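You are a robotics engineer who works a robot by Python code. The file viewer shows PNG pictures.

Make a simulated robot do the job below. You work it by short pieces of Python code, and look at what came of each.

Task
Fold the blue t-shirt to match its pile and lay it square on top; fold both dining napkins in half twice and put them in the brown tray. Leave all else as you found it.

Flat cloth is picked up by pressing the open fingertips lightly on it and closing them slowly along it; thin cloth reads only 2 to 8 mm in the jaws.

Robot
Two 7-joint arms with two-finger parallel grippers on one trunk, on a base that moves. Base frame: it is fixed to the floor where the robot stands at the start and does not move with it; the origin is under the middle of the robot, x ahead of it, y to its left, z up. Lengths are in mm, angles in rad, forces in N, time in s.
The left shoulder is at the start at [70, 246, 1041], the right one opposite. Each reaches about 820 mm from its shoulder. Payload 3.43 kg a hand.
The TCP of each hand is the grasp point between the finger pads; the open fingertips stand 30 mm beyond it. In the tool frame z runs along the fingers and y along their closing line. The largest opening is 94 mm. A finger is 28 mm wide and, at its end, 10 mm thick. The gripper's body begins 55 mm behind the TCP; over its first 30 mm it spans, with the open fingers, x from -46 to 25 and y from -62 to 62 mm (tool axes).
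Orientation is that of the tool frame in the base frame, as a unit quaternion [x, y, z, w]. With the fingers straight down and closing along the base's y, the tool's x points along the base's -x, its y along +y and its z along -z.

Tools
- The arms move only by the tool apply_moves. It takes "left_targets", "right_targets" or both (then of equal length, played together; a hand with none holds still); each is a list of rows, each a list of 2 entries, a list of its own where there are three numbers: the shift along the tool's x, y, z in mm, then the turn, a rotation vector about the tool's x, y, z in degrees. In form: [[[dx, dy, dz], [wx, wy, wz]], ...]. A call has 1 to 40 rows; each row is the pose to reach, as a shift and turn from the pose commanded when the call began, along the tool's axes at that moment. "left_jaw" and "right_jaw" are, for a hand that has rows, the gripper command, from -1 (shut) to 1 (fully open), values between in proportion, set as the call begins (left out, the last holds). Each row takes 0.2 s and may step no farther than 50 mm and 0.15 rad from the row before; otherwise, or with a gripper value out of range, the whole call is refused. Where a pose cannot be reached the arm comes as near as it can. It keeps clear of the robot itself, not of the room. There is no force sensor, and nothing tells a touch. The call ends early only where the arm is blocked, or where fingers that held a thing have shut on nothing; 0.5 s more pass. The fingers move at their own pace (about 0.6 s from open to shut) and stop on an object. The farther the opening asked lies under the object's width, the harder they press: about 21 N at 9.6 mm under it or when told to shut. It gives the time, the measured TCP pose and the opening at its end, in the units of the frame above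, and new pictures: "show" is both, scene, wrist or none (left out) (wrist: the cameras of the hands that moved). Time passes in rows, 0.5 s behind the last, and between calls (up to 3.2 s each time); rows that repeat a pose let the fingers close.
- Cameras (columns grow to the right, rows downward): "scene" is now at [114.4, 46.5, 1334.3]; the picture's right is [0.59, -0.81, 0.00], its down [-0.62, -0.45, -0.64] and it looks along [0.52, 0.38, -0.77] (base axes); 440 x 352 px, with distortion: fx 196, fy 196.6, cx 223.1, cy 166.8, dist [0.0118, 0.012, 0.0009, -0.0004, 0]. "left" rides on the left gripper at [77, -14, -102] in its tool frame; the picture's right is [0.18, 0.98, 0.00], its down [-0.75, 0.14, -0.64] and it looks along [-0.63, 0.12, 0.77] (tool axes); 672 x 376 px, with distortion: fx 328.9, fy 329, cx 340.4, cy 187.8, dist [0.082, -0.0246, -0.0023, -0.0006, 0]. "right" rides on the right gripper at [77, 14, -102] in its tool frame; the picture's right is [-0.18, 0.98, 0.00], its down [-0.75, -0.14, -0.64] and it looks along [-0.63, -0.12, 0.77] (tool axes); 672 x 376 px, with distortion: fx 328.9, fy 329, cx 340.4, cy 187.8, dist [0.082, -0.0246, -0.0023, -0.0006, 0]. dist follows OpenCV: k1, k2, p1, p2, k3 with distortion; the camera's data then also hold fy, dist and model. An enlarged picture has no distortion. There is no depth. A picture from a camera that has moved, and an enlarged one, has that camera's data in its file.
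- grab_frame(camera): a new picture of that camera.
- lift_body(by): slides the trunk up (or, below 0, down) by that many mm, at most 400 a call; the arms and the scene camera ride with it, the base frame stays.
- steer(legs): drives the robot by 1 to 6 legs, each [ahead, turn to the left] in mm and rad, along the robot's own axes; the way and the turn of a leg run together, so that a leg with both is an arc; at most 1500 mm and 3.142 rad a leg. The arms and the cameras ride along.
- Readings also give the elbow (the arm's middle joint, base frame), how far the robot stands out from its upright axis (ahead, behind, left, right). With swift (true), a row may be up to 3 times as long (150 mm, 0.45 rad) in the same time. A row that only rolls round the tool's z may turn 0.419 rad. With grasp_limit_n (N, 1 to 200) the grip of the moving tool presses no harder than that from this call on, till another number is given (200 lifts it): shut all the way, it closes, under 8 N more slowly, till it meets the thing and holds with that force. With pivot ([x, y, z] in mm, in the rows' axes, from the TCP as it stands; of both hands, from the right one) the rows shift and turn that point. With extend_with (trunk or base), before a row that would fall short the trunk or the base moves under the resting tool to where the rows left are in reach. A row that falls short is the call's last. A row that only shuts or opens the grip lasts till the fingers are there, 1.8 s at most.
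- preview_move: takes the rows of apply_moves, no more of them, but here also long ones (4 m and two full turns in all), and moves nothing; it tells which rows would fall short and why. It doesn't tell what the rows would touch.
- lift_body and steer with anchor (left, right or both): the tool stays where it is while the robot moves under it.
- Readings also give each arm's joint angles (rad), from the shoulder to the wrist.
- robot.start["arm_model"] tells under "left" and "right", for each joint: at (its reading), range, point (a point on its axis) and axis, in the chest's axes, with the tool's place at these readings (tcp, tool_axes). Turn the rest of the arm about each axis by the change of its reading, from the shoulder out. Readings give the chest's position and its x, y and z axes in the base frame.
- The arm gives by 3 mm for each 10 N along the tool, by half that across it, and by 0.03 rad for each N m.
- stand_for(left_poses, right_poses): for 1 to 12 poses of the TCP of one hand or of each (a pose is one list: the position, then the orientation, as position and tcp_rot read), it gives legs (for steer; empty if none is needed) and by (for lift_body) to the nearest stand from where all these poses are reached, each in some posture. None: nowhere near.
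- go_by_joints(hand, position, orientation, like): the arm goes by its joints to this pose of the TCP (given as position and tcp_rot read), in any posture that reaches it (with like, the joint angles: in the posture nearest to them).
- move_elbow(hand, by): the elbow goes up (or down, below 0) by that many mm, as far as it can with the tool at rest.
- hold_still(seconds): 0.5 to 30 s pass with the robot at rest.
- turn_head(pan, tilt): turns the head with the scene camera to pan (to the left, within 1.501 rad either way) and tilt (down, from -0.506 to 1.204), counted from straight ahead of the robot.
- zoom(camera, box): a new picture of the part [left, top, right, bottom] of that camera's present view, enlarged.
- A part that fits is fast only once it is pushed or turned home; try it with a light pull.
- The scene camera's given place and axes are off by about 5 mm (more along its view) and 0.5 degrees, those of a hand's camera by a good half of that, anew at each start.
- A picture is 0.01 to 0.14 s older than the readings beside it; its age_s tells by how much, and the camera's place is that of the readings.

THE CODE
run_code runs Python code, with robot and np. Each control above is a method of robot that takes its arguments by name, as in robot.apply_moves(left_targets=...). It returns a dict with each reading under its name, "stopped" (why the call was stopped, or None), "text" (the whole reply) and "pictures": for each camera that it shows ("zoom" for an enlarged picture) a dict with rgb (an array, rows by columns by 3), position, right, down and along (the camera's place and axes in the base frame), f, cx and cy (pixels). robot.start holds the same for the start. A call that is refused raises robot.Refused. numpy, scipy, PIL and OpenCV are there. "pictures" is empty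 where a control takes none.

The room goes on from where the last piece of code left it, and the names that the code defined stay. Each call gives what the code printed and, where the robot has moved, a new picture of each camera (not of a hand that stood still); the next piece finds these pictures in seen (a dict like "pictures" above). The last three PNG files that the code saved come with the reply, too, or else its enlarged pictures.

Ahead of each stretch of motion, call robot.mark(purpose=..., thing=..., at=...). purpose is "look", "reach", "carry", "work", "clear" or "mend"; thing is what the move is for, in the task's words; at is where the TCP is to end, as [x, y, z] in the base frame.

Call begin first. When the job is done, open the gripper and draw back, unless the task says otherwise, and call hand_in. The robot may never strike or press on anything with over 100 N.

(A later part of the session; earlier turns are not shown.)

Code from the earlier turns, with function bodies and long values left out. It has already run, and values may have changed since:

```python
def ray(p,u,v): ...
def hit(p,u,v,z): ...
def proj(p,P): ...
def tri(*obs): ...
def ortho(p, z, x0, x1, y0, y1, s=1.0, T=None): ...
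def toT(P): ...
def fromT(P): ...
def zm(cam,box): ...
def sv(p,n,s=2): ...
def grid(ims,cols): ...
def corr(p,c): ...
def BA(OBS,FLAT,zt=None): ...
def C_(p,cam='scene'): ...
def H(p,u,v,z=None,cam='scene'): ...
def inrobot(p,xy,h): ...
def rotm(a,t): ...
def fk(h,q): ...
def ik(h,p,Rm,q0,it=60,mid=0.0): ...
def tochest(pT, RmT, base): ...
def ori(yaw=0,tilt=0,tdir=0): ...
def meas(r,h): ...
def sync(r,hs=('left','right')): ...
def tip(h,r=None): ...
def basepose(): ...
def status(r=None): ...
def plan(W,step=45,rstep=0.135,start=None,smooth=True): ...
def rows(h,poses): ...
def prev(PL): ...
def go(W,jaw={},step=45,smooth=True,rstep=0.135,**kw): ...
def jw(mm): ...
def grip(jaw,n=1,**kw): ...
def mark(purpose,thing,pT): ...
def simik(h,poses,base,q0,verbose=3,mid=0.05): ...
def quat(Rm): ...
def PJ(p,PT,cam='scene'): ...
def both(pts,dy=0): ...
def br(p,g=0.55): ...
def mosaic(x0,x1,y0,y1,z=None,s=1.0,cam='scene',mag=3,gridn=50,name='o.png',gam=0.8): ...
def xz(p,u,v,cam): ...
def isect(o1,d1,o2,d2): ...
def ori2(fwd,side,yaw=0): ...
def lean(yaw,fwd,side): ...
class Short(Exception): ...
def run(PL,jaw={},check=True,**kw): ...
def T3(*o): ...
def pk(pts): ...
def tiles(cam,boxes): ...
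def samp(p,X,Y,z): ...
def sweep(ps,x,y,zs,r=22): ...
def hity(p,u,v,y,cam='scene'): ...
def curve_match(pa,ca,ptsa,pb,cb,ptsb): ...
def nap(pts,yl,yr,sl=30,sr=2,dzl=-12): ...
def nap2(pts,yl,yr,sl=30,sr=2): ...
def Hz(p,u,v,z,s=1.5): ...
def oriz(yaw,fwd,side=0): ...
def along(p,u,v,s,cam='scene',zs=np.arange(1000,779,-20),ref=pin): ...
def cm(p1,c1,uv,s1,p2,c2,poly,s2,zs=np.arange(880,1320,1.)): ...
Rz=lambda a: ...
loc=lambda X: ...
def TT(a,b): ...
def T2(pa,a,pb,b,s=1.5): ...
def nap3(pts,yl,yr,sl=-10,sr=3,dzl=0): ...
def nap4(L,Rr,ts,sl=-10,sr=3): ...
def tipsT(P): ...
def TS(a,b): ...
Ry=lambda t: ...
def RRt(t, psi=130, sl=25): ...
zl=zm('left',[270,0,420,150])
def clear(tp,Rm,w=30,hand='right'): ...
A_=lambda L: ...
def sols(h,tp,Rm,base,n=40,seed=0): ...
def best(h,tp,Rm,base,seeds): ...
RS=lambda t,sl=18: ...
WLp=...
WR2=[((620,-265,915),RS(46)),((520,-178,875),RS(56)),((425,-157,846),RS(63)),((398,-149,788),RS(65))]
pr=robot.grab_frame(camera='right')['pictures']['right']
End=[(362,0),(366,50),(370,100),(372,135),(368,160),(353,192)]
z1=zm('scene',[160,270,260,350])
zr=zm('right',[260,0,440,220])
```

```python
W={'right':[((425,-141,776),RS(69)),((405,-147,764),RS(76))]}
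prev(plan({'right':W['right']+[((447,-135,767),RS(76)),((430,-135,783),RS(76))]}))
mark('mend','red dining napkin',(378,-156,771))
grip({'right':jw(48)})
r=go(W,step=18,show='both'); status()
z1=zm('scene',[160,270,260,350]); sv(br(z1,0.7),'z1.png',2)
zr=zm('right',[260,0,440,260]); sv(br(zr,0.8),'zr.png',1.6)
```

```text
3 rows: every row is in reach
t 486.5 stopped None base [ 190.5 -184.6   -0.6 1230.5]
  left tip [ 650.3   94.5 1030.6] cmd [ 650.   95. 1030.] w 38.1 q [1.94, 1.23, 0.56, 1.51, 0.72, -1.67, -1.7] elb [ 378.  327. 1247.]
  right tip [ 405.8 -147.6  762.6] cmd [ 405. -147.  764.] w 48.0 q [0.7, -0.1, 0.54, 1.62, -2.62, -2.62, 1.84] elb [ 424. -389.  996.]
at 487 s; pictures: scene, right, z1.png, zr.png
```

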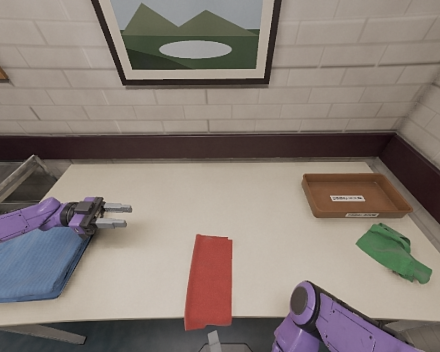

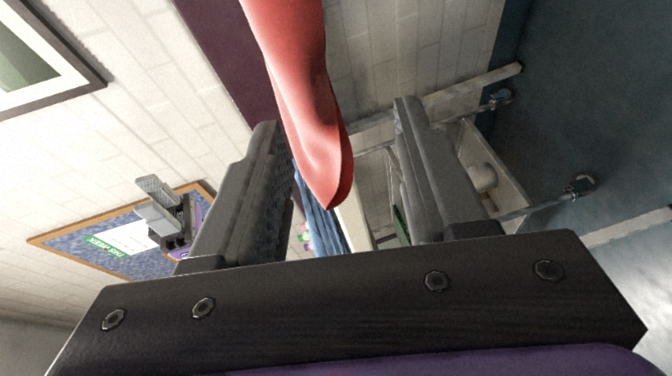

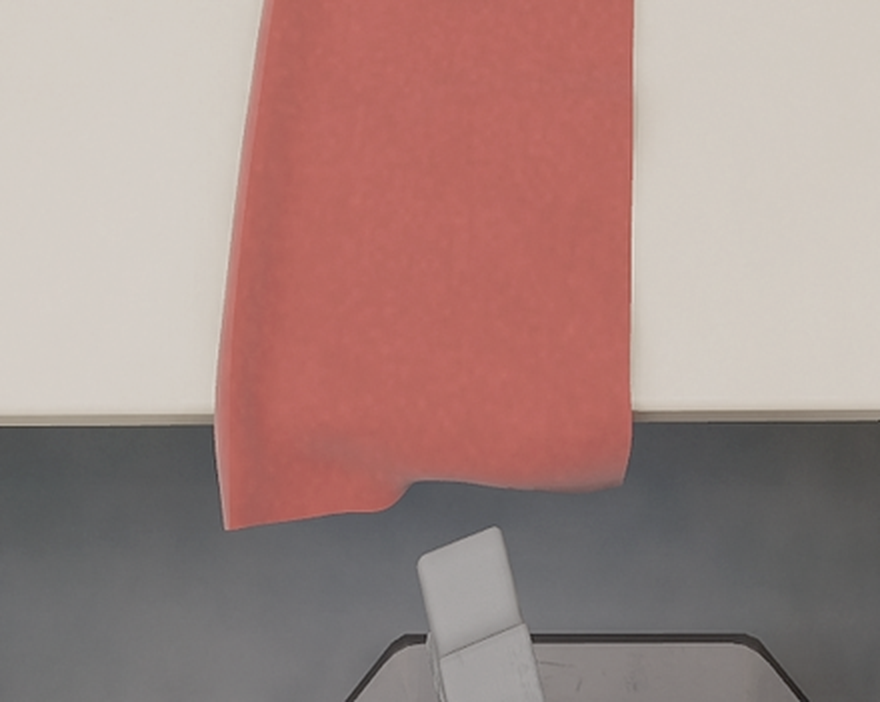

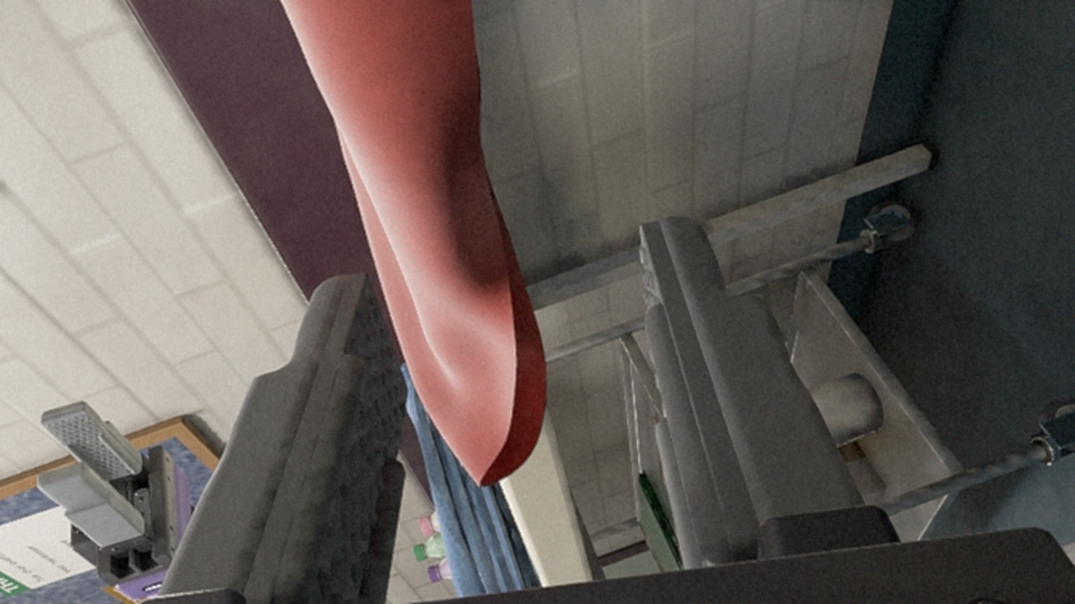

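```python
Top=[(483,486),(505,445),(516,400),(514,330),(508,270),(495,205),(482,150),(479,70),(472,0)]
for uv in [(226,529),(290,520),(340,513),(380,510),(398,500),(408,485)]: print(cm(z1,'scene',uv,2,zr,'right',Top,1.6,zs=np.arange(740,800,.25)))
c=toT(np.array(zr['position'])); print(c)
def atx(p,uv,s,x,cam='right'):
    c=toT(np.array(p['position'])); X=H(p,uv[0]/s,uv[1]/s,c[2]-20,cam); dd_=X-c; return np.round(c+dd_*(x-c[0])/dd_[0])
for uv in [(546,370),(540,320),(520,270),(495,205),(482,150),(479,70),(472,0)]: print(uv,[atx(zr,uv,1.6,x).tolist() for x in (420,430,440)])
```

```text
(np.float64(0.38602106416301585), array([418., -69., 782.]), array([485., 482.]))
(np.float64(0.06395707740619695), array([422., -89., 770.]), array([511., 419.]))
(np.float64(0.8737057635346623), array([ 424., -106.,  764.]), array([515., 369.]))
(np.float64(0.9619194179925906), array([ 425., -119.,  762.]), array([514., 328.]))
(np.float64(0.7032098117682467), array([ 428., -125.,  761.]), array([511., 301.]))
(np.float64(0.4770150083066508), array([ 432., -129.,  760.]), array([509., 278.]))
[ 303.5 -261.7  773.1]
(546, 370) [[420.0, -106.0, 758.0], [430.0, -93.0, 756.0], [440.0, -80.0, 755.0]]
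(540, 320) [[420.0, -125.0, 756.0], [430.0, -113.0, 755.0], [440.0, -102.0, 753.0]]
(520, 270) [[420.0, -142.0, 758.0], [430.0, -132.0, 757.0], [440.0, -122.0, 755.0]]
(495, 205) [[420.0, -161.0, 760.0], [430.0, -152.0, 758.0], [440.0, -143.0, 757.0]]
(482, 150) [[420.0, -173.0, 759.0], [430.0, -166.0, 758.0], [440.0, -158.0, 757.0]]
(479, 70) [[420.0, -188.0, 757.0], [430.0, -181.0, 755.0], [440.0, -175.0, 754.0]]
(472, 0) [[420.0, -199.0, 755.0], [430.0, -193.0, 754.0], [440.0, -188.0, 752.0]]
at 487 s; pictures: none, as the robot has not moved
```

```python
mark('mend','red dining napkin',(409,-138,801))
r=go({'right':[((420,-140,769),None),((456,-129,769),None),((456,-129,777),None),((445,-129,779),None),((438,-129,790),None),((435,-129,797),None)]},step=[20,18,8,6,7,7],smooth=False,show='none'); status()
z1=zm('scene',[160,270,260,350]); sv(br(z1,0.7),'z1.png',1.6)
zr=zm('right',[260,0,440,260]); sv(br(zr,0.7),'zr.png',1.6)
```

```text
t 488.7 stopped None base [ 190.4 -184.6   -0.6 1230.5]
  left tip [ 650.1   94.6 1030.6] cmd [ 650.   95. 1030.] w 38.1 q [1.94, 1.23, 0.56, 1.51, 0.72, -1.67, -1.7] elb [ 378.  327. 1247.]
  right tip [ 435.6 -129.2  795.5] cmd [ 435. -129.  797.] w 48.0 q [0.82, -0.12, 0.6, 1.72, -2.58, -2.6, 1.78] elb [ 451. -383. 1018.]
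at 489 s; pictures: scene, right, z1.png, zr.png
```

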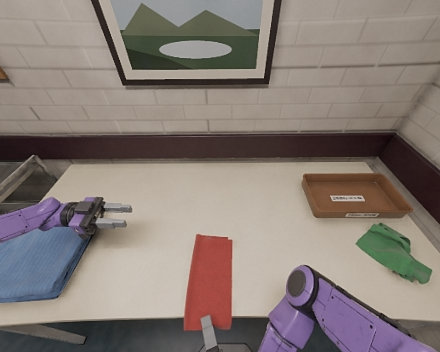

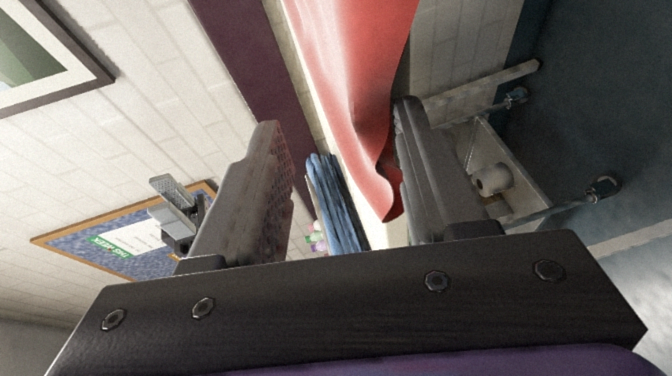

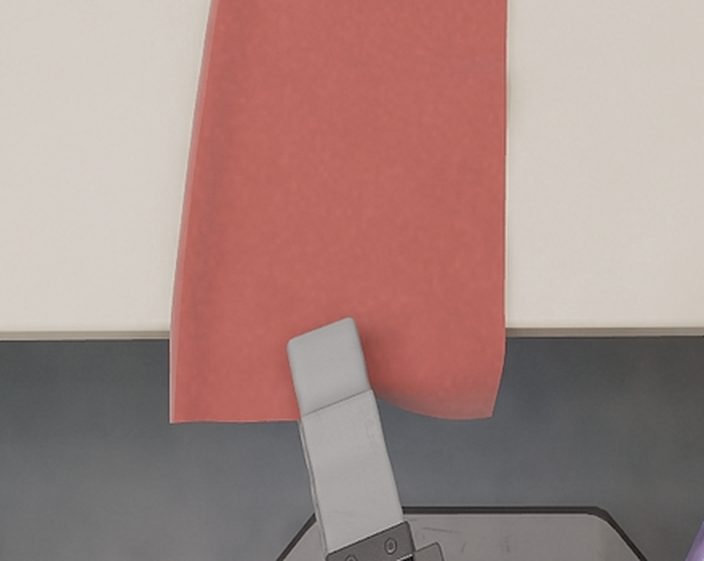

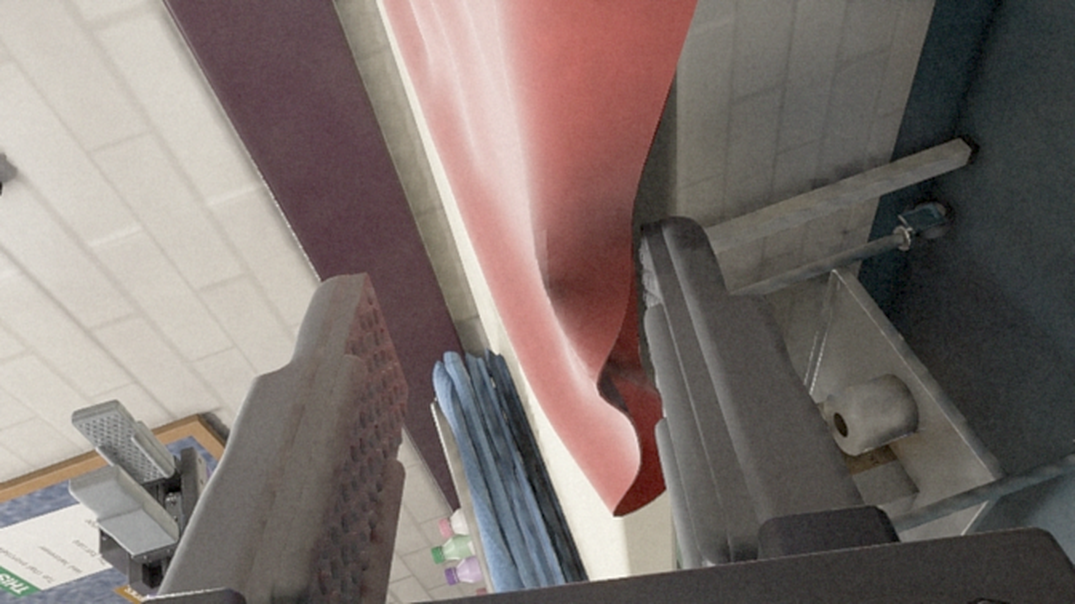

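```python
r=go({'right':[((433,-129,790),None)]},jaw={'right':-1},step=2.5,grasp_limit_n=15)
r=grip({'right':-1},show='none'); status()
z1=zm('scene',[160,270,260,350]); sv(br(z1,0.7),'z1.png',1.6)
zr=zm('right',[280,40,420,200]); sv(br(zr,0.6),'zr.png',1.6)
```

```text
t 490.4 stopped None base [ 190.4 -184.6   -0.6 1230.5]
  left tip [ 650.1   94.6 1030.6] cmd [ 650.   95. 1030.] w 38.1 q [1.94, 1.23, 0.56, 1.51, 0.72, -1.67, -1.7] elb [ 378.  327. 1247.]
  right tip [ 433.4 -128.8  788.5] cmd [ 433. -129.  790.] w 2.5 q [0.81, -0.13, 0.58, 1.7, -2.58, -2.58, 1.78] elb [ 446. -380. 1016.]
at 490 s; pictures: scene, right, z1.png, zr.png
```

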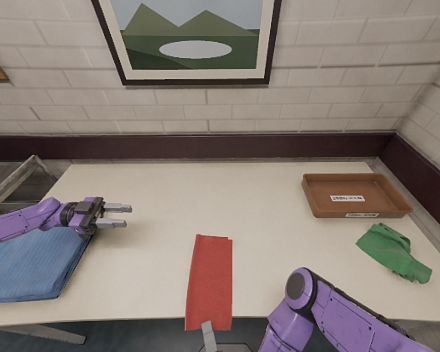

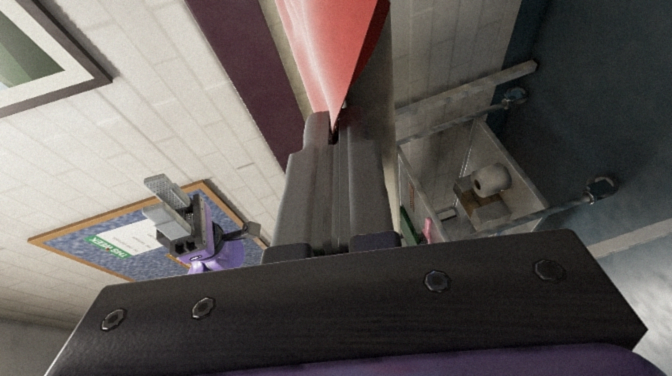

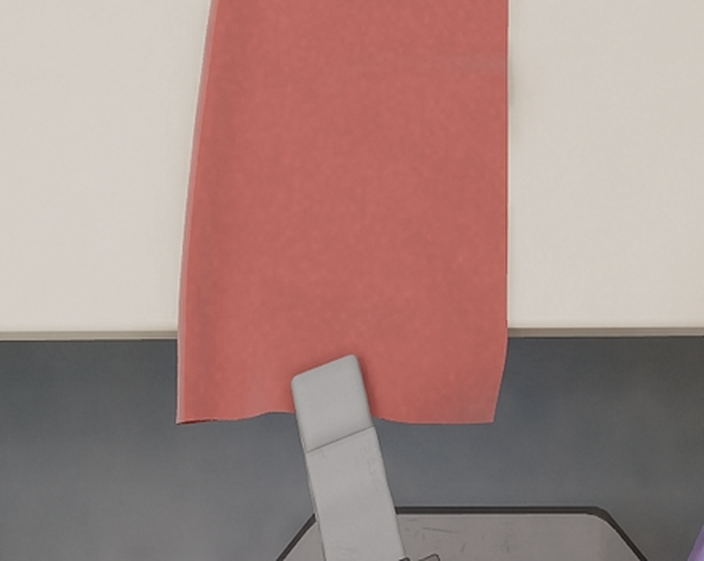

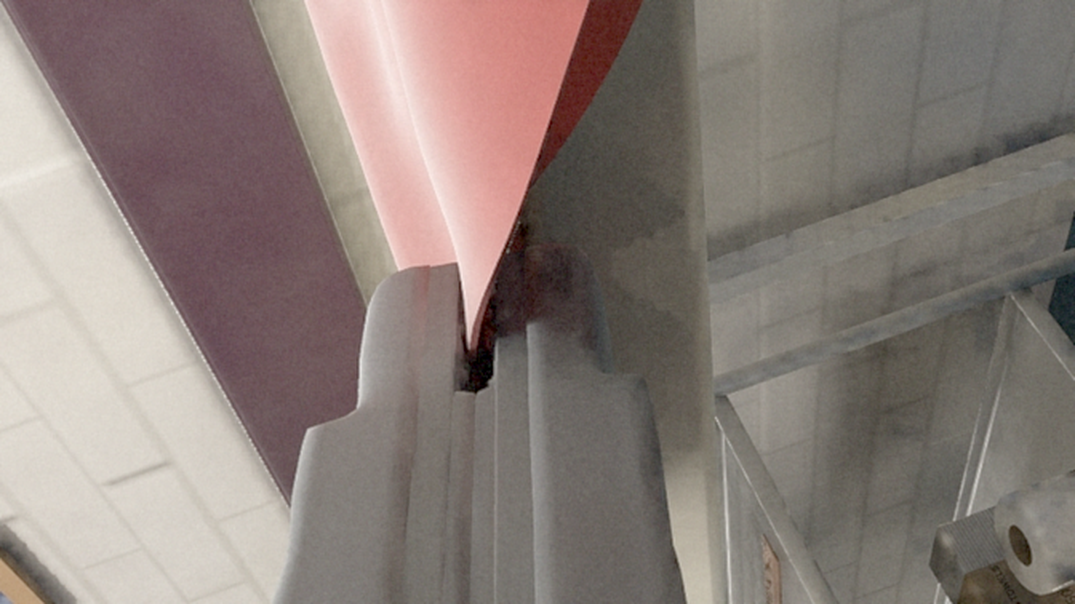

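```python
mark('carry','red dining napkin',(455,-138,885))
r=go({'right':[((440,-129,820),RS(68,19)),((480,-132,872),RS(55,20))]},step=16,show='none'); status()
z1=zm('scene',[150,230,280,340]); sv(br(z1,0.7),'z1.png',1.8)
zr=zm('right',[200,0,460,200]); sv(br(zr,0.7),'zr.png',1.6)
```

```text
t 493.1 stopped None base [ 190.4 -184.6   -0.6 1230.5]
  left tip [ 650.1   94.6 1030.6] cmd [ 650.   95. 1030.] w 38.1 q [1.94, 1.23, 0.56, 1.51, 0.72, -1.67, -1.7] elb [ 378.  327. 1247.]
  right tip [ 481.1 -131.4  870.2] cmd [ 480. -132.  872.] w 2.5 q [1.32, -0.02, 0.79, 2.21, -2.4, -2.14, 1.59] elb [ 533. -407. 1139.]
at 493 s; pictures: scene, right, z1.png, zr.png
```

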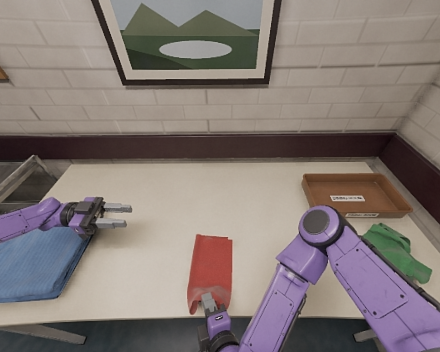

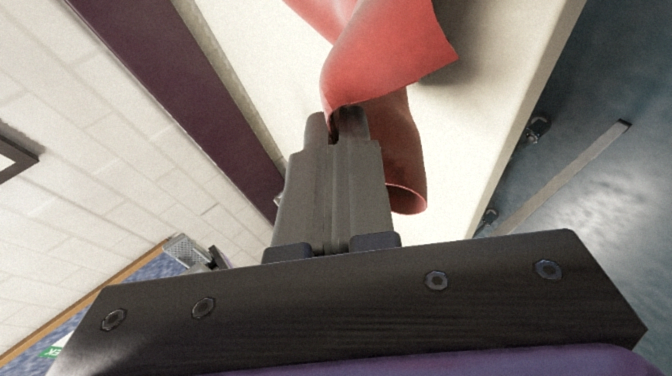

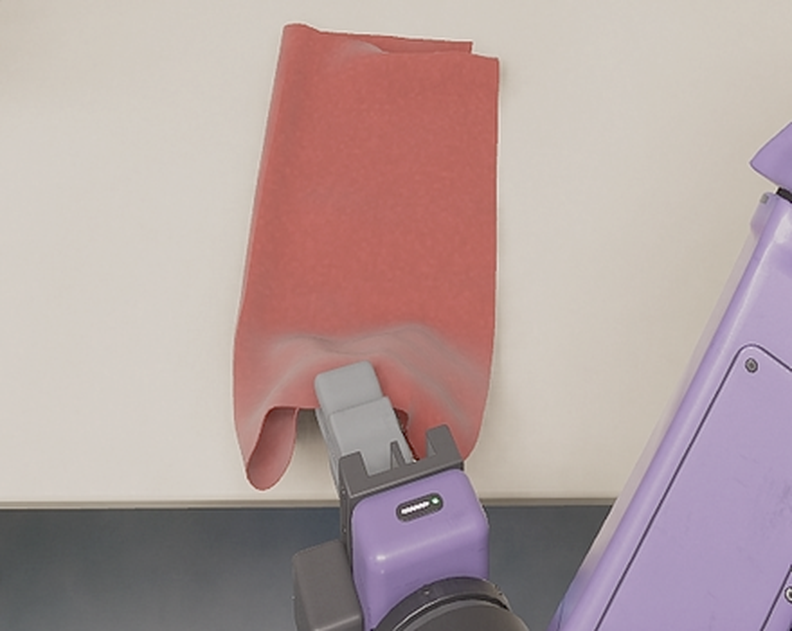

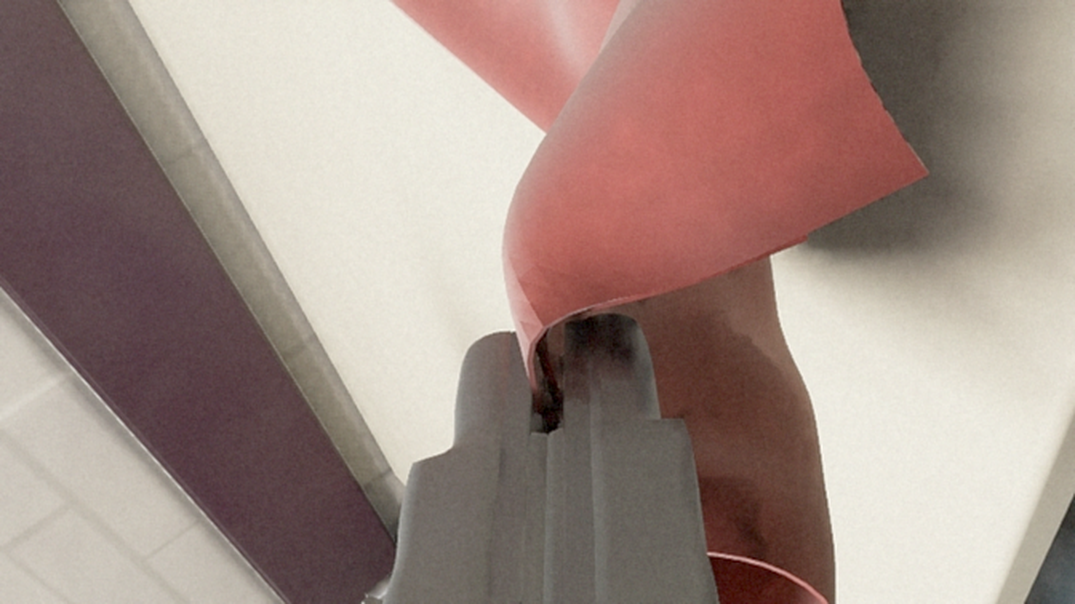

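```python
W={'right':[((545,-138,940),RS(35,20)),((615,-150,1030),RS(14,20)),((665,-175,1120),RS(0,20)),((680,-215,1150),RS(0,20))]}
mark('carry','red dining napkin',(680,-225,1178))
r=go(W,step=28,show='none'); status()
robot.hold_still(seconds=1.5)
z1=zm('scene',[160,150,300,290]); sv(br(z1,0.7),'z1.png',2)
zl=zm('left',[220,0,480,230]); sv(br(zl,0.7),'zl.png',1.5)
zr=zm('right',[200,0,480,200]); sv(br(zr,0.8),'zr.png',1.3)
```

```text
Traceback (most recent call last):
  File "code209", line 3, in <module>
    r=go(W,step=28,show='none'); status()
Short: preview (14 rows): right hand would fall short: row 2, 3, 4, 5, 6, 7, 8, 9, 10, 11, 12, 13, 14 (row 2: the arm would meet the robot's body; short by 26.0 mm and 0.087 rad; another posture of the arm reaches the last pose; with extend_with the robot looks for a place from which the rows are in reach)
at 493 s; pictures: scene
```

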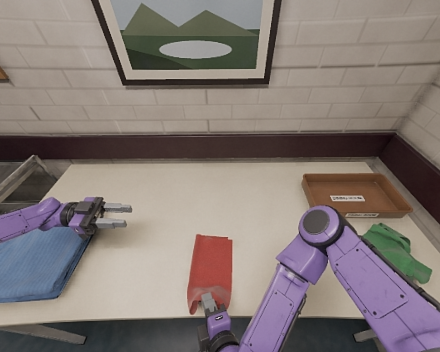

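```python
W={'right':[((545,-134,895),RS(50,20)),((615,-142,970),RS(32,20)),((675,-165,1070),RS(10,20)),((690,-215,1150),RS(0,20))]}
mark('carry','red dining napkin',(690,-225,1178))
r=go(W,step=28,show='none'); status()
robot.hold_still(seconds=1.5)
z1=zm('scene',[160,150,300,290]); sv(br(z1,0.7),'z1.png',2)
zl=zm('left',[220,0,480,230]); sv(br(zl,0.7),'zl.png',1.5)
zr=zm('right',[200,0,480,200]); sv(br(zr,0.8),'zr.png',1.3)
```

```text
t 496.6 stopped None base [ 190.4 -184.8   -0.6 1231.1]
  left tip [ 650.2   94.4 1030.6] cmd [ 650.   95. 1030.] w 38.1 q [1.94, 1.23, 0.56, 1.51, 0.72, -1.67, -1.71] elb [ 379.  327. 1248.]
  right tip [ 689.7 -214.1 1150.2] cmd [ 690. -215. 1150.] w 2.5 q [2.12, 0.53, 1.25, 1.64, -0.5, -1.46, -0.18] elb [ 486. -557. 1360.]
at 498 s; pictures: scene, right, z1.png, zl.png, zr.png
```

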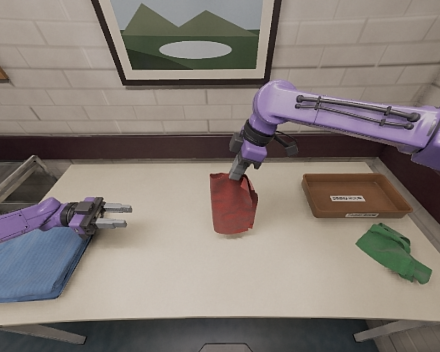

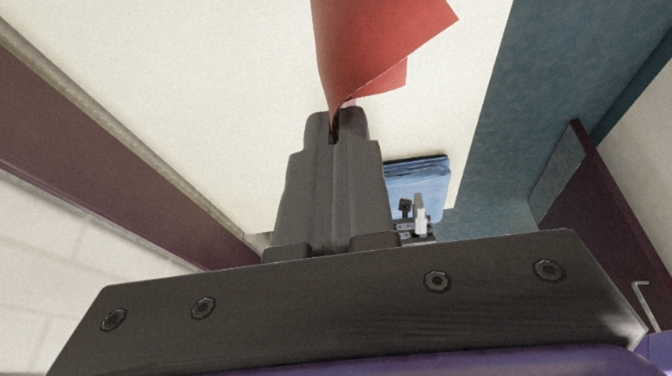

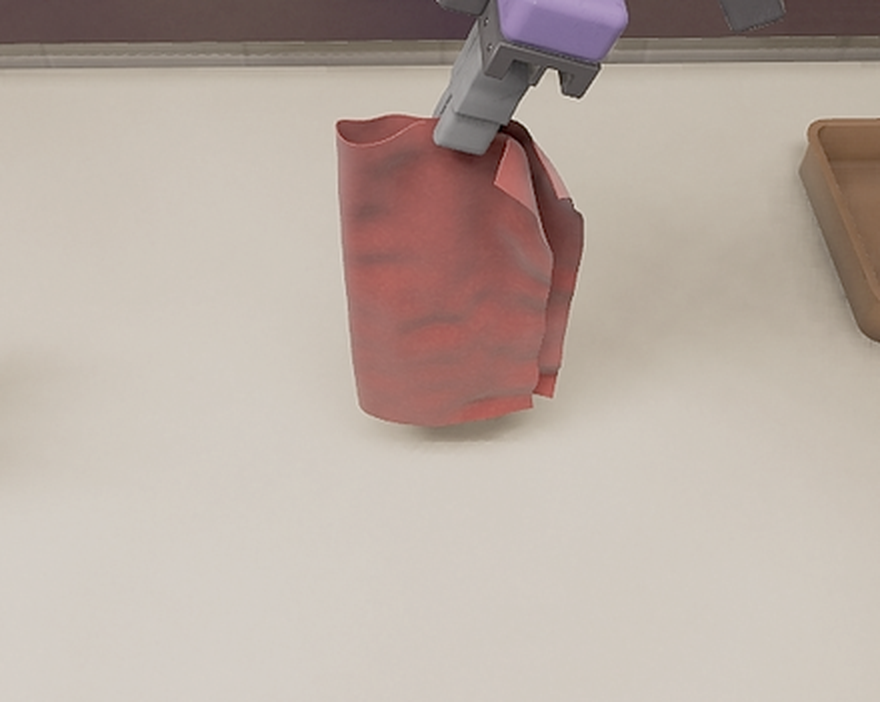

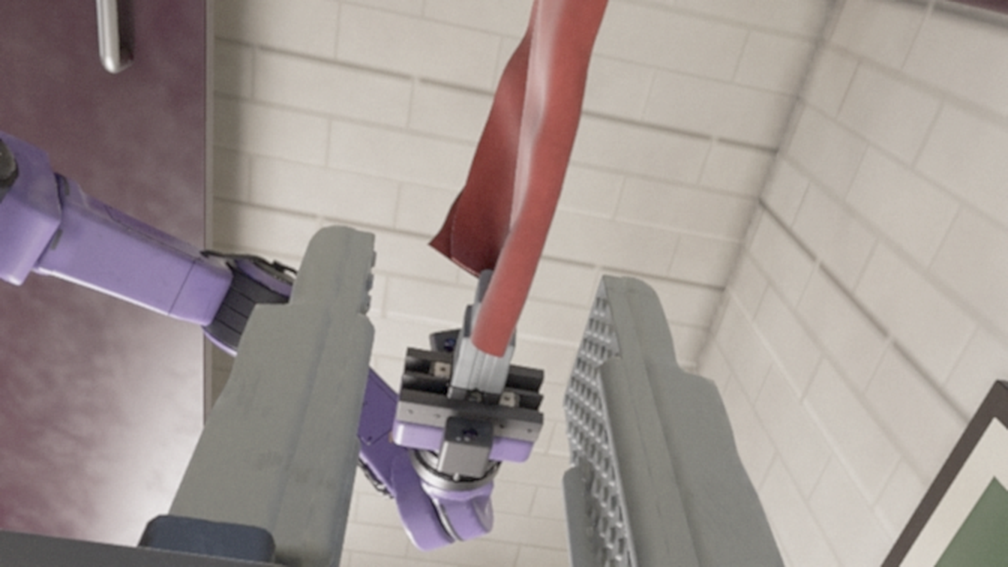

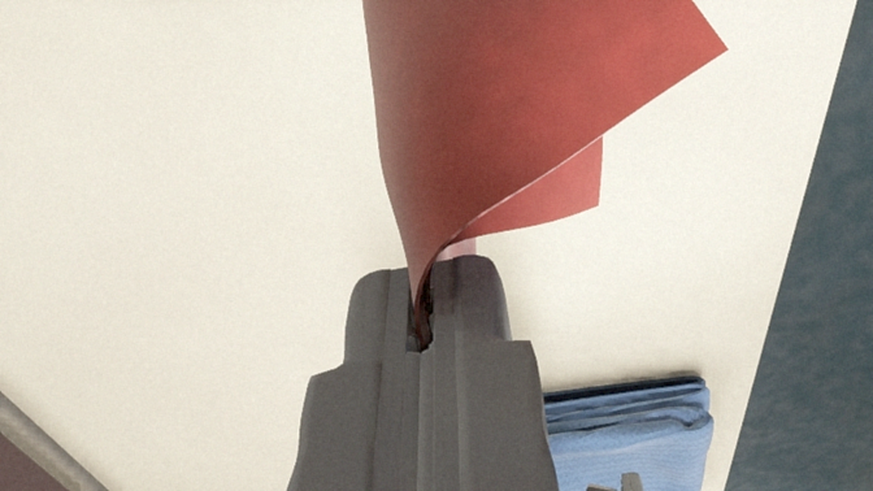

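```python
mark('carry','red dining napkin',(842,-225,1178))
r=robot.steer(legs=[[155,0]]); sync(r); status()
mark('look','brown tray',(842,-225,1178))
r=robot.turn_head(pan=-0.7,tilt=0.85)
FW=20
W={'right':[((870,-420,1150),ori(55,FW,55)),((895,-650,1145),ori(15,FW,15)),((900,-790,1125),oriz(0,FW))]}
W2={'right':[((900,-800,1085),oriz(0,FW)),((900,-795,1062),oriz(0,FW)),((900,-712,1003),oriz(0,FW)),((900,-612,908),oriz(0,FW)),((900,-645,888),oriz(0,FW,3)),((900,-705,842),oriz(0,FW,7)),((900,-757,806),oriz(0,FW,10))]}
pv=prev(plan({'right':W['right']+W2['right']},step=49))
if 'every row is in reach' in pv['text']:
    mark('carry','red dining napkin',(890,-790,1153))
    r=go(W,step=32,show='none'); status()
    robot.hold_still(seconds=1.5)
    z1=zm('scene',[165,70,315,190]); sv(br(z1,0.7),'z1.png',2.2)
```

```text
t 500.7 stopped None base [ 347.4 -186.7   -0.8 1231.2]
  left tip [ 808.4   90.6 1031.2] cmd [ 808.4   90.6 1031.2] w 38.1 q [1.94, 1.23, 0.56, 1.51, 0.72, -1.67, -1.71] elb [ 539.  324. 1248.]
  right tip [ 846.6 -217.7 1150.5] cmd [ 846.6 -217.7 1150.5] w 2.5 q [2.12, 0.53, 1.25, 1.63, -0.5, -1.46, -0.18] elb [ 644. -560. 1360.]
23 rows: every row is in reach
t 506.7 stopped None base [ 348.5 -186.5   -0.8 1230.5]
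  left tip [ 809.4   90.8 1030.6] cmd [ 808.4   90.6 1031.2] w 38.1 q [1.94, 1.23, 0.56, 1.51, 0.72, -1.67, -1.7] elb [ 539.  324. 1247.]
  right tip [ 899.8 -790.3 1124.1] cmd [ 900. -790. 1125.] w 2.5 q [2.37, 1.26, 0.81, 1.18, -0.84, -1.57, 0.28] elb [ 502. -704. 1295.]
at 508 s; pictures: scene, right, left, z1.png
```

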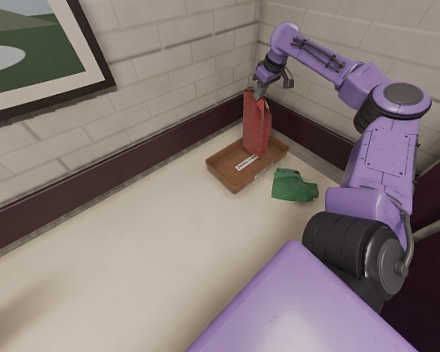

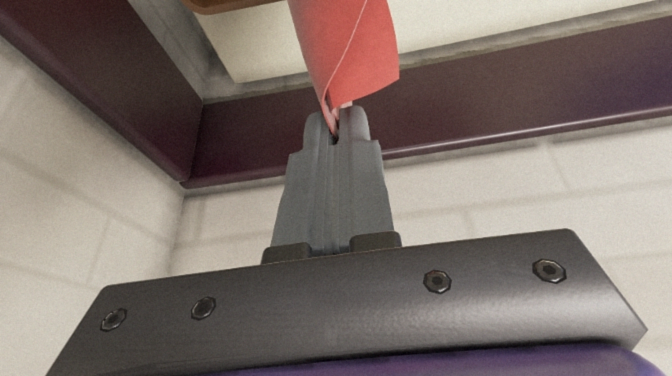

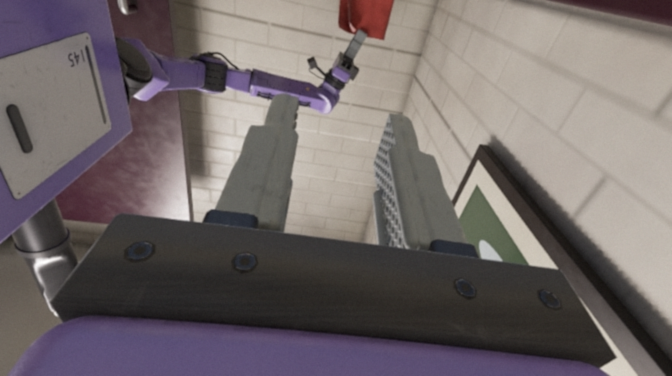

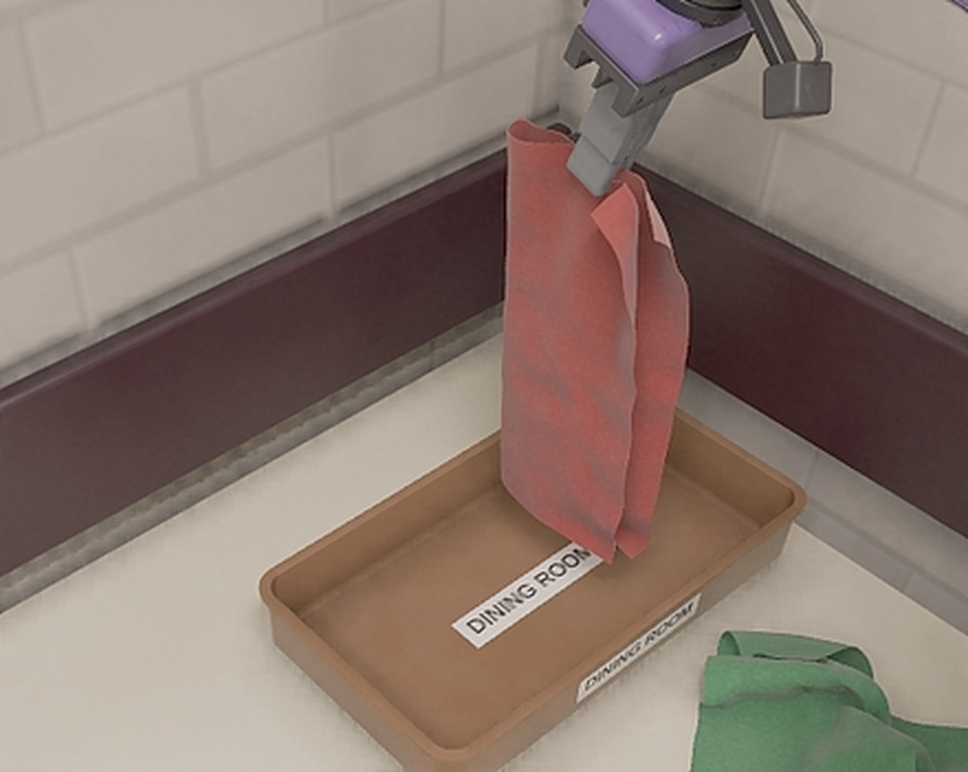

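```python
for z in (835,842,850): print(z,Hz(z1,502,487,z,2.2),Hz(z1,612,562,z,2.2),Hz(z1,632,558,z,2.2),Hz(z1,648,543,z,2.2))
print('rim',[Hz(z1,*uv,828,2.2).tolist() for uv in [(262,600),(272,572),(440,760),(470,760),(806,505),(800,487),(680,410)]])
print('label',Hz(z1,452,627,785,2.2),Hz(z1,478,647,785,2.2))
```

```text
835 [ 948. -791.  835.] [ 836. -795.  835.] [ 829. -809.  835.] [ 831. -830.  835.]
842 [ 943. -785.  842.] [ 832. -789.  842.] [ 825. -804.  842.] [ 827. -824.  842.]
850 [ 937. -779.  850.] [ 828. -783.  850.] [ 821. -797.  850.] [ 823. -818.  850.]
rim [[984.0, -578.0, 828.0], [1001.0, -601.0, 828.0], [793.0, -580.0, 828.0], [780.0, -595.0, 828.0], [780.0, -961.0, 828.0], [796.0, -975.0, 828.0], [920.0, -976.0, 828.0]]
label [ 898. -692.  785.] [ 870. -693.  785.]
at 508 s; pictures: none, as the robot has not moved
```

```python
W={'right':[((902,-802,1085),oriz(0,FW)),((902,-795,1064),oriz(0,FW)),((902,-712,1005),oriz(0,FW)),((902,-612,912),oriz(0,FW))]}
mark('work','red dining napkin',(892,-612,940))
r=go(W,step=20,show='none'); status()
z1=zm('scene',[190,110,300,198]); sv(br(z1,0.7),'z1.png',2.2)
```

```text
t 512.6 stopped None base [ 348.8 -186.8   -0.8 1230.2]
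  left tip [ 809.7   90.5 1030.5] cmd [ 808.4   90.6 1031.2] w 38.1 q [1.94, 1.23, 0.56, 1.51, 0.72, -1.67, -1.7] elb [ 539.  324. 1247.]
  right tip [ 902.4 -611.7  911.3] cmd [ 902. -612.  912.] w 2.5 q [2.03, 1.17, 0.67, 1.68, -1.37, -0.91, 0.72] elb [ 538. -695. 1268.]
at 513 s; pictures: scene, right, z1.png
```

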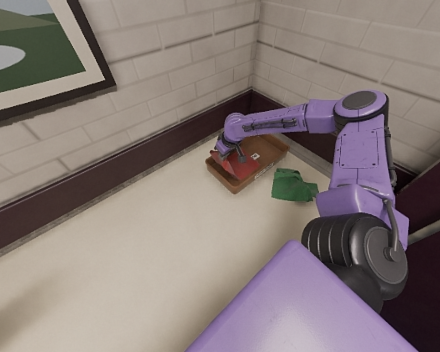

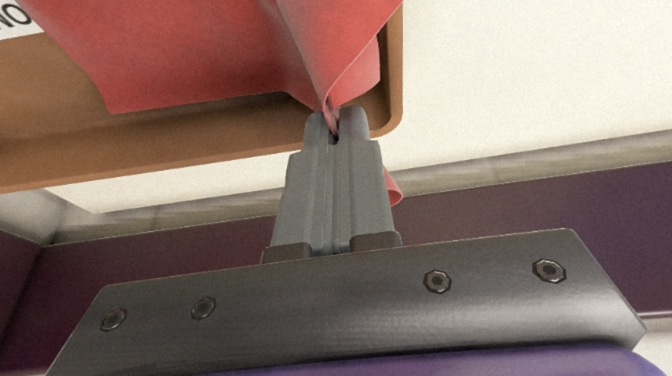

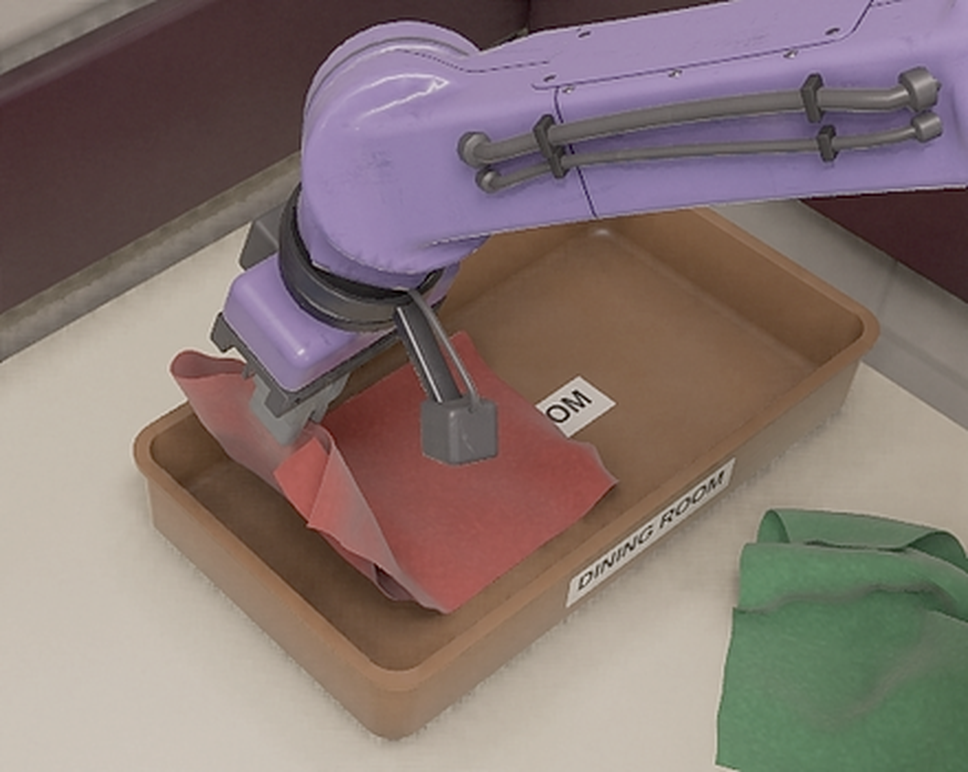

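```python
print('far',Hz(z1,465,333,788,2.2),'near',Hz(z1,617,483,790,2.2),'mid',Hz(z1,540,410,788,2.2),'bend near',Hz(z1,447,612,789,2.2),Hz(z1,395,598,787,2.2))
pr=seen['right']
for uv in [(109,113),(45,33),(200,102),(290,92)]: print(uv,np.round(H(pr,*uv,788,'right')))
print(T3((pr,'right',109,113),(z1,'scene',465/2.2,333/2.2)))
print('crease corner',T3((pr,'right',401,198),(z1,'scene',172/2.2,362/2.2)))
z2=zm('scene',[203,138,253,186]); sv(br(z2,0.7),'z2.png',2)
```

```text
far [ 968. -816.  788.] near [ 824. -793.  790.] mid [ 893. -804.  788.] bend near [ 823. -658.  789.] [ 849. -645.  787.]
(109, 113) [ 974. -823.  788.]
(45, 33) [ 900. -806.  788.]
(200, 102) [ 977. -742.  788.]
(290, 92) [ 983. -663.  788.]
(array([ 948.5, -793.2,  817.3]), [0.1, 0.1])
crease corner (array([ 958.4, -588.1,  919.1]), [1.4, 1.4])
at 513 s; pictures: z2.png
```

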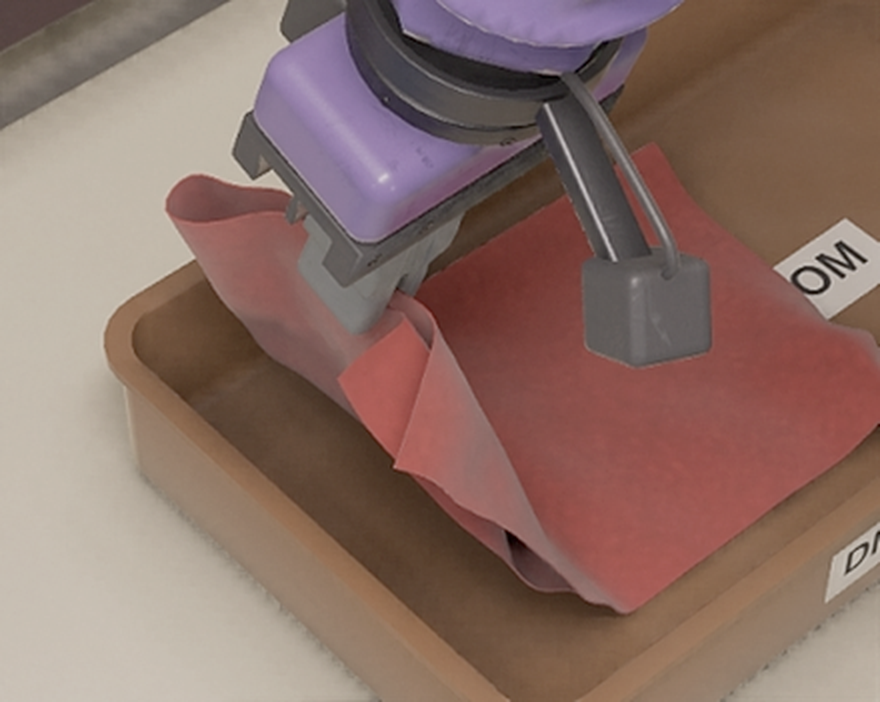

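```python
W={'right':[((905,-648,893),oriz(-1,FW,3)),((904,-708,852),oriz(-3,FW,8)),((902,-756,822),oriz(-4.5,FW,12))]}
mark('work','red dining napkin',(892,-762,850))
r=go(W,step=20,show='both'); status()
z1=zm('scene',[200,128,280,192]); sv(br(z1,0.7),'z1.png',2.2)
```

```text
t 515.0 stopped None base [ 348.6 -186.9   -0.8 1230.2]
  left tip [ 809.5   90.5 1030.7] cmd [ 808.4   90.6 1031.2] w 38.1 q [1.94, 1.23, 0.56, 1.51, 0.72, -1.67, -1.7] elb [ 539.  324. 1247.]
  right tip [ 902.  -755.5  822. ] cmd [ 902. -756.  822.] w 2.5 q [1.48, 1.12, 0.94, 0.96, -0.51, -0.83, -0.24] elb [ 559. -686. 1200.]
at 515 s; pictures: scene, right, z1.png
```

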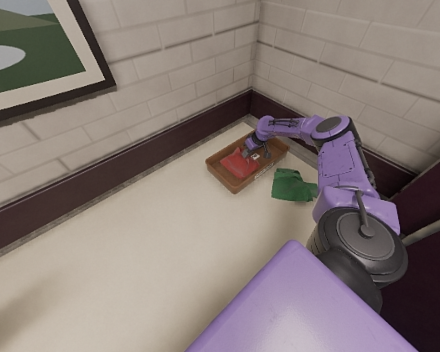

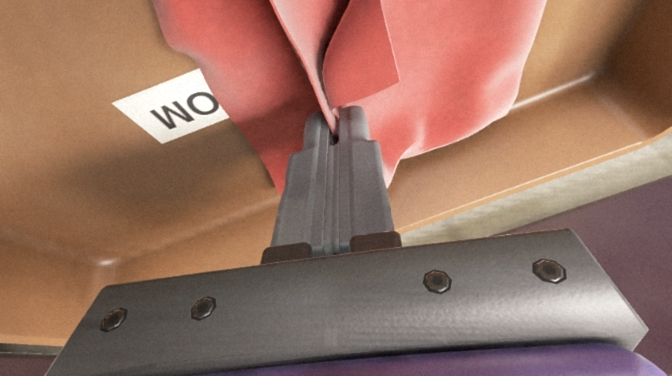

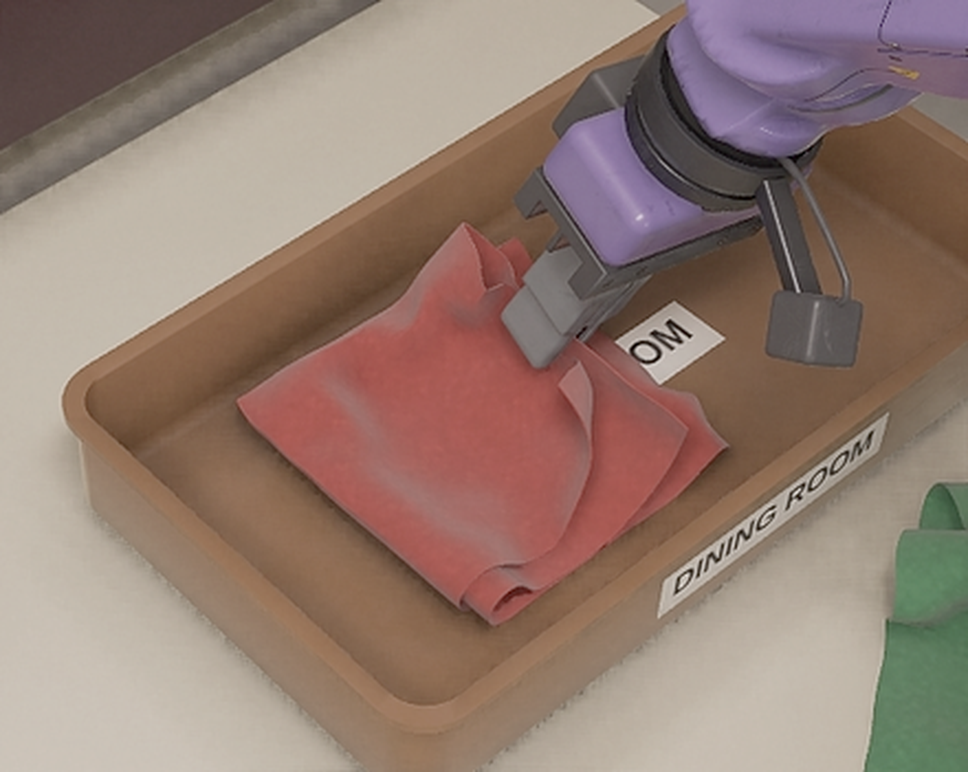

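```python
print('crease',Hz(z1,238,402,793,2.2),Hz(z1,495,623,791,2.2),'low corners',Hz(z1,728,446,790,2.2),Hz(z1,520,240,795,2.2))
W={'right':[((901,-781,806),oriz(-4.5,FW,16))]}
mark('work','red dining napkin',(891,-789,833))
r=go(W,step=12,show='both'); status()
z1=zm('scene',[200,128,280,192]); sv(br(z1,0.7),'z1.png',2.2)
```

```text
crease [ 974. -657.  793.] [ 822. -658.  791.] low corners [ 824. -794.  790.] [ 964. -812.  795.]
t 516.2 stopped None base [ 348.6 -186.9   -0.8 1230.2]
  left tip [ 809.6   90.4 1030.7] cmd [ 808.4   90.6 1031.2] w 38.1 q [1.94, 1.23, 0.56, 1.51, 0.72, -1.67, -1.7] elb [ 539.  324. 1247.]
  right tip [ 900.5 -780.3  805.9] cmd [ 901. -781.  806.] w 2.5 q [1.29, 1.01, 1.07, 0.65, -0.24, -1.01, -0.4] elb [ 576. -668. 1167.]
at 516 s; pictures: scene, right, z1.png
```

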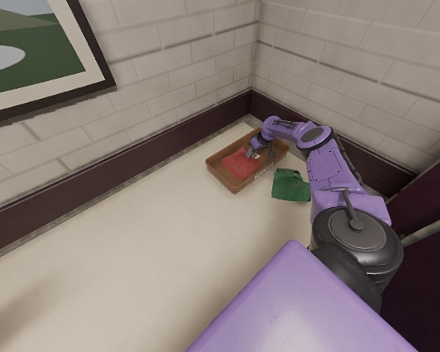

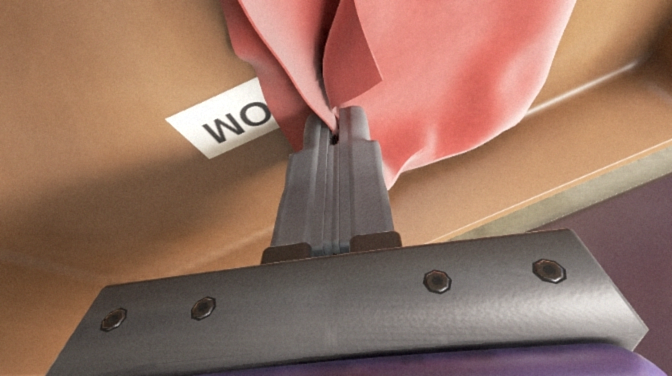

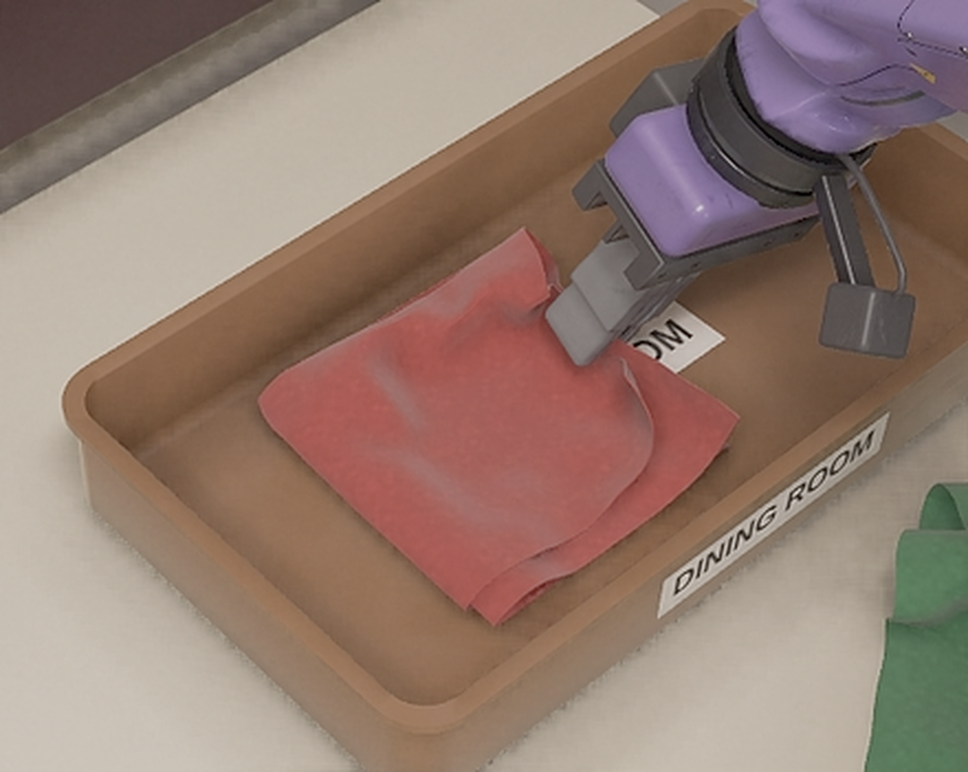

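```python
mark('clear','red dining napkin',(820,-790,925))
grip({'right':jw(46)})
W={'right':[((897,-790,822),oriz(-4,FW,12)),((875,-800,850),oriz(-3,FW,6)),((830,-790,900),oriz(0,FW,0))]}
r=go(W,step=[10,20,35],show='both'); status()
z1=zm('scene',[200,128,280,192]); sv(br(z1,0.7),'z1.png',2.2)
zr=zm('right',[300,0,600,170]); sv(br(zr,1.0),'zr.png',1.5)
```

```text
t 519.6 stopped None base [ 348.9 -187.    -0.8 1230.6]
  left tip [ 809.7   90.4 1030.6] cmd [ 808.4   90.6 1031.2] w 38.1 q [1.94, 1.23, 0.56, 1.51, 0.72, -1.67, -1.7] elb [ 539.  324. 1247.]
  right tip [ 828.4 -788.6  899.2] cmd [ 830. -790.  900.] w 45.9 q [1.92, 1.55, 0.86, 1.46, -1.21, -1.01, 0.14] elb [ 445. -724. 1222.]
at 520 s; pictures: scene, right, z1.png, zr.png
```

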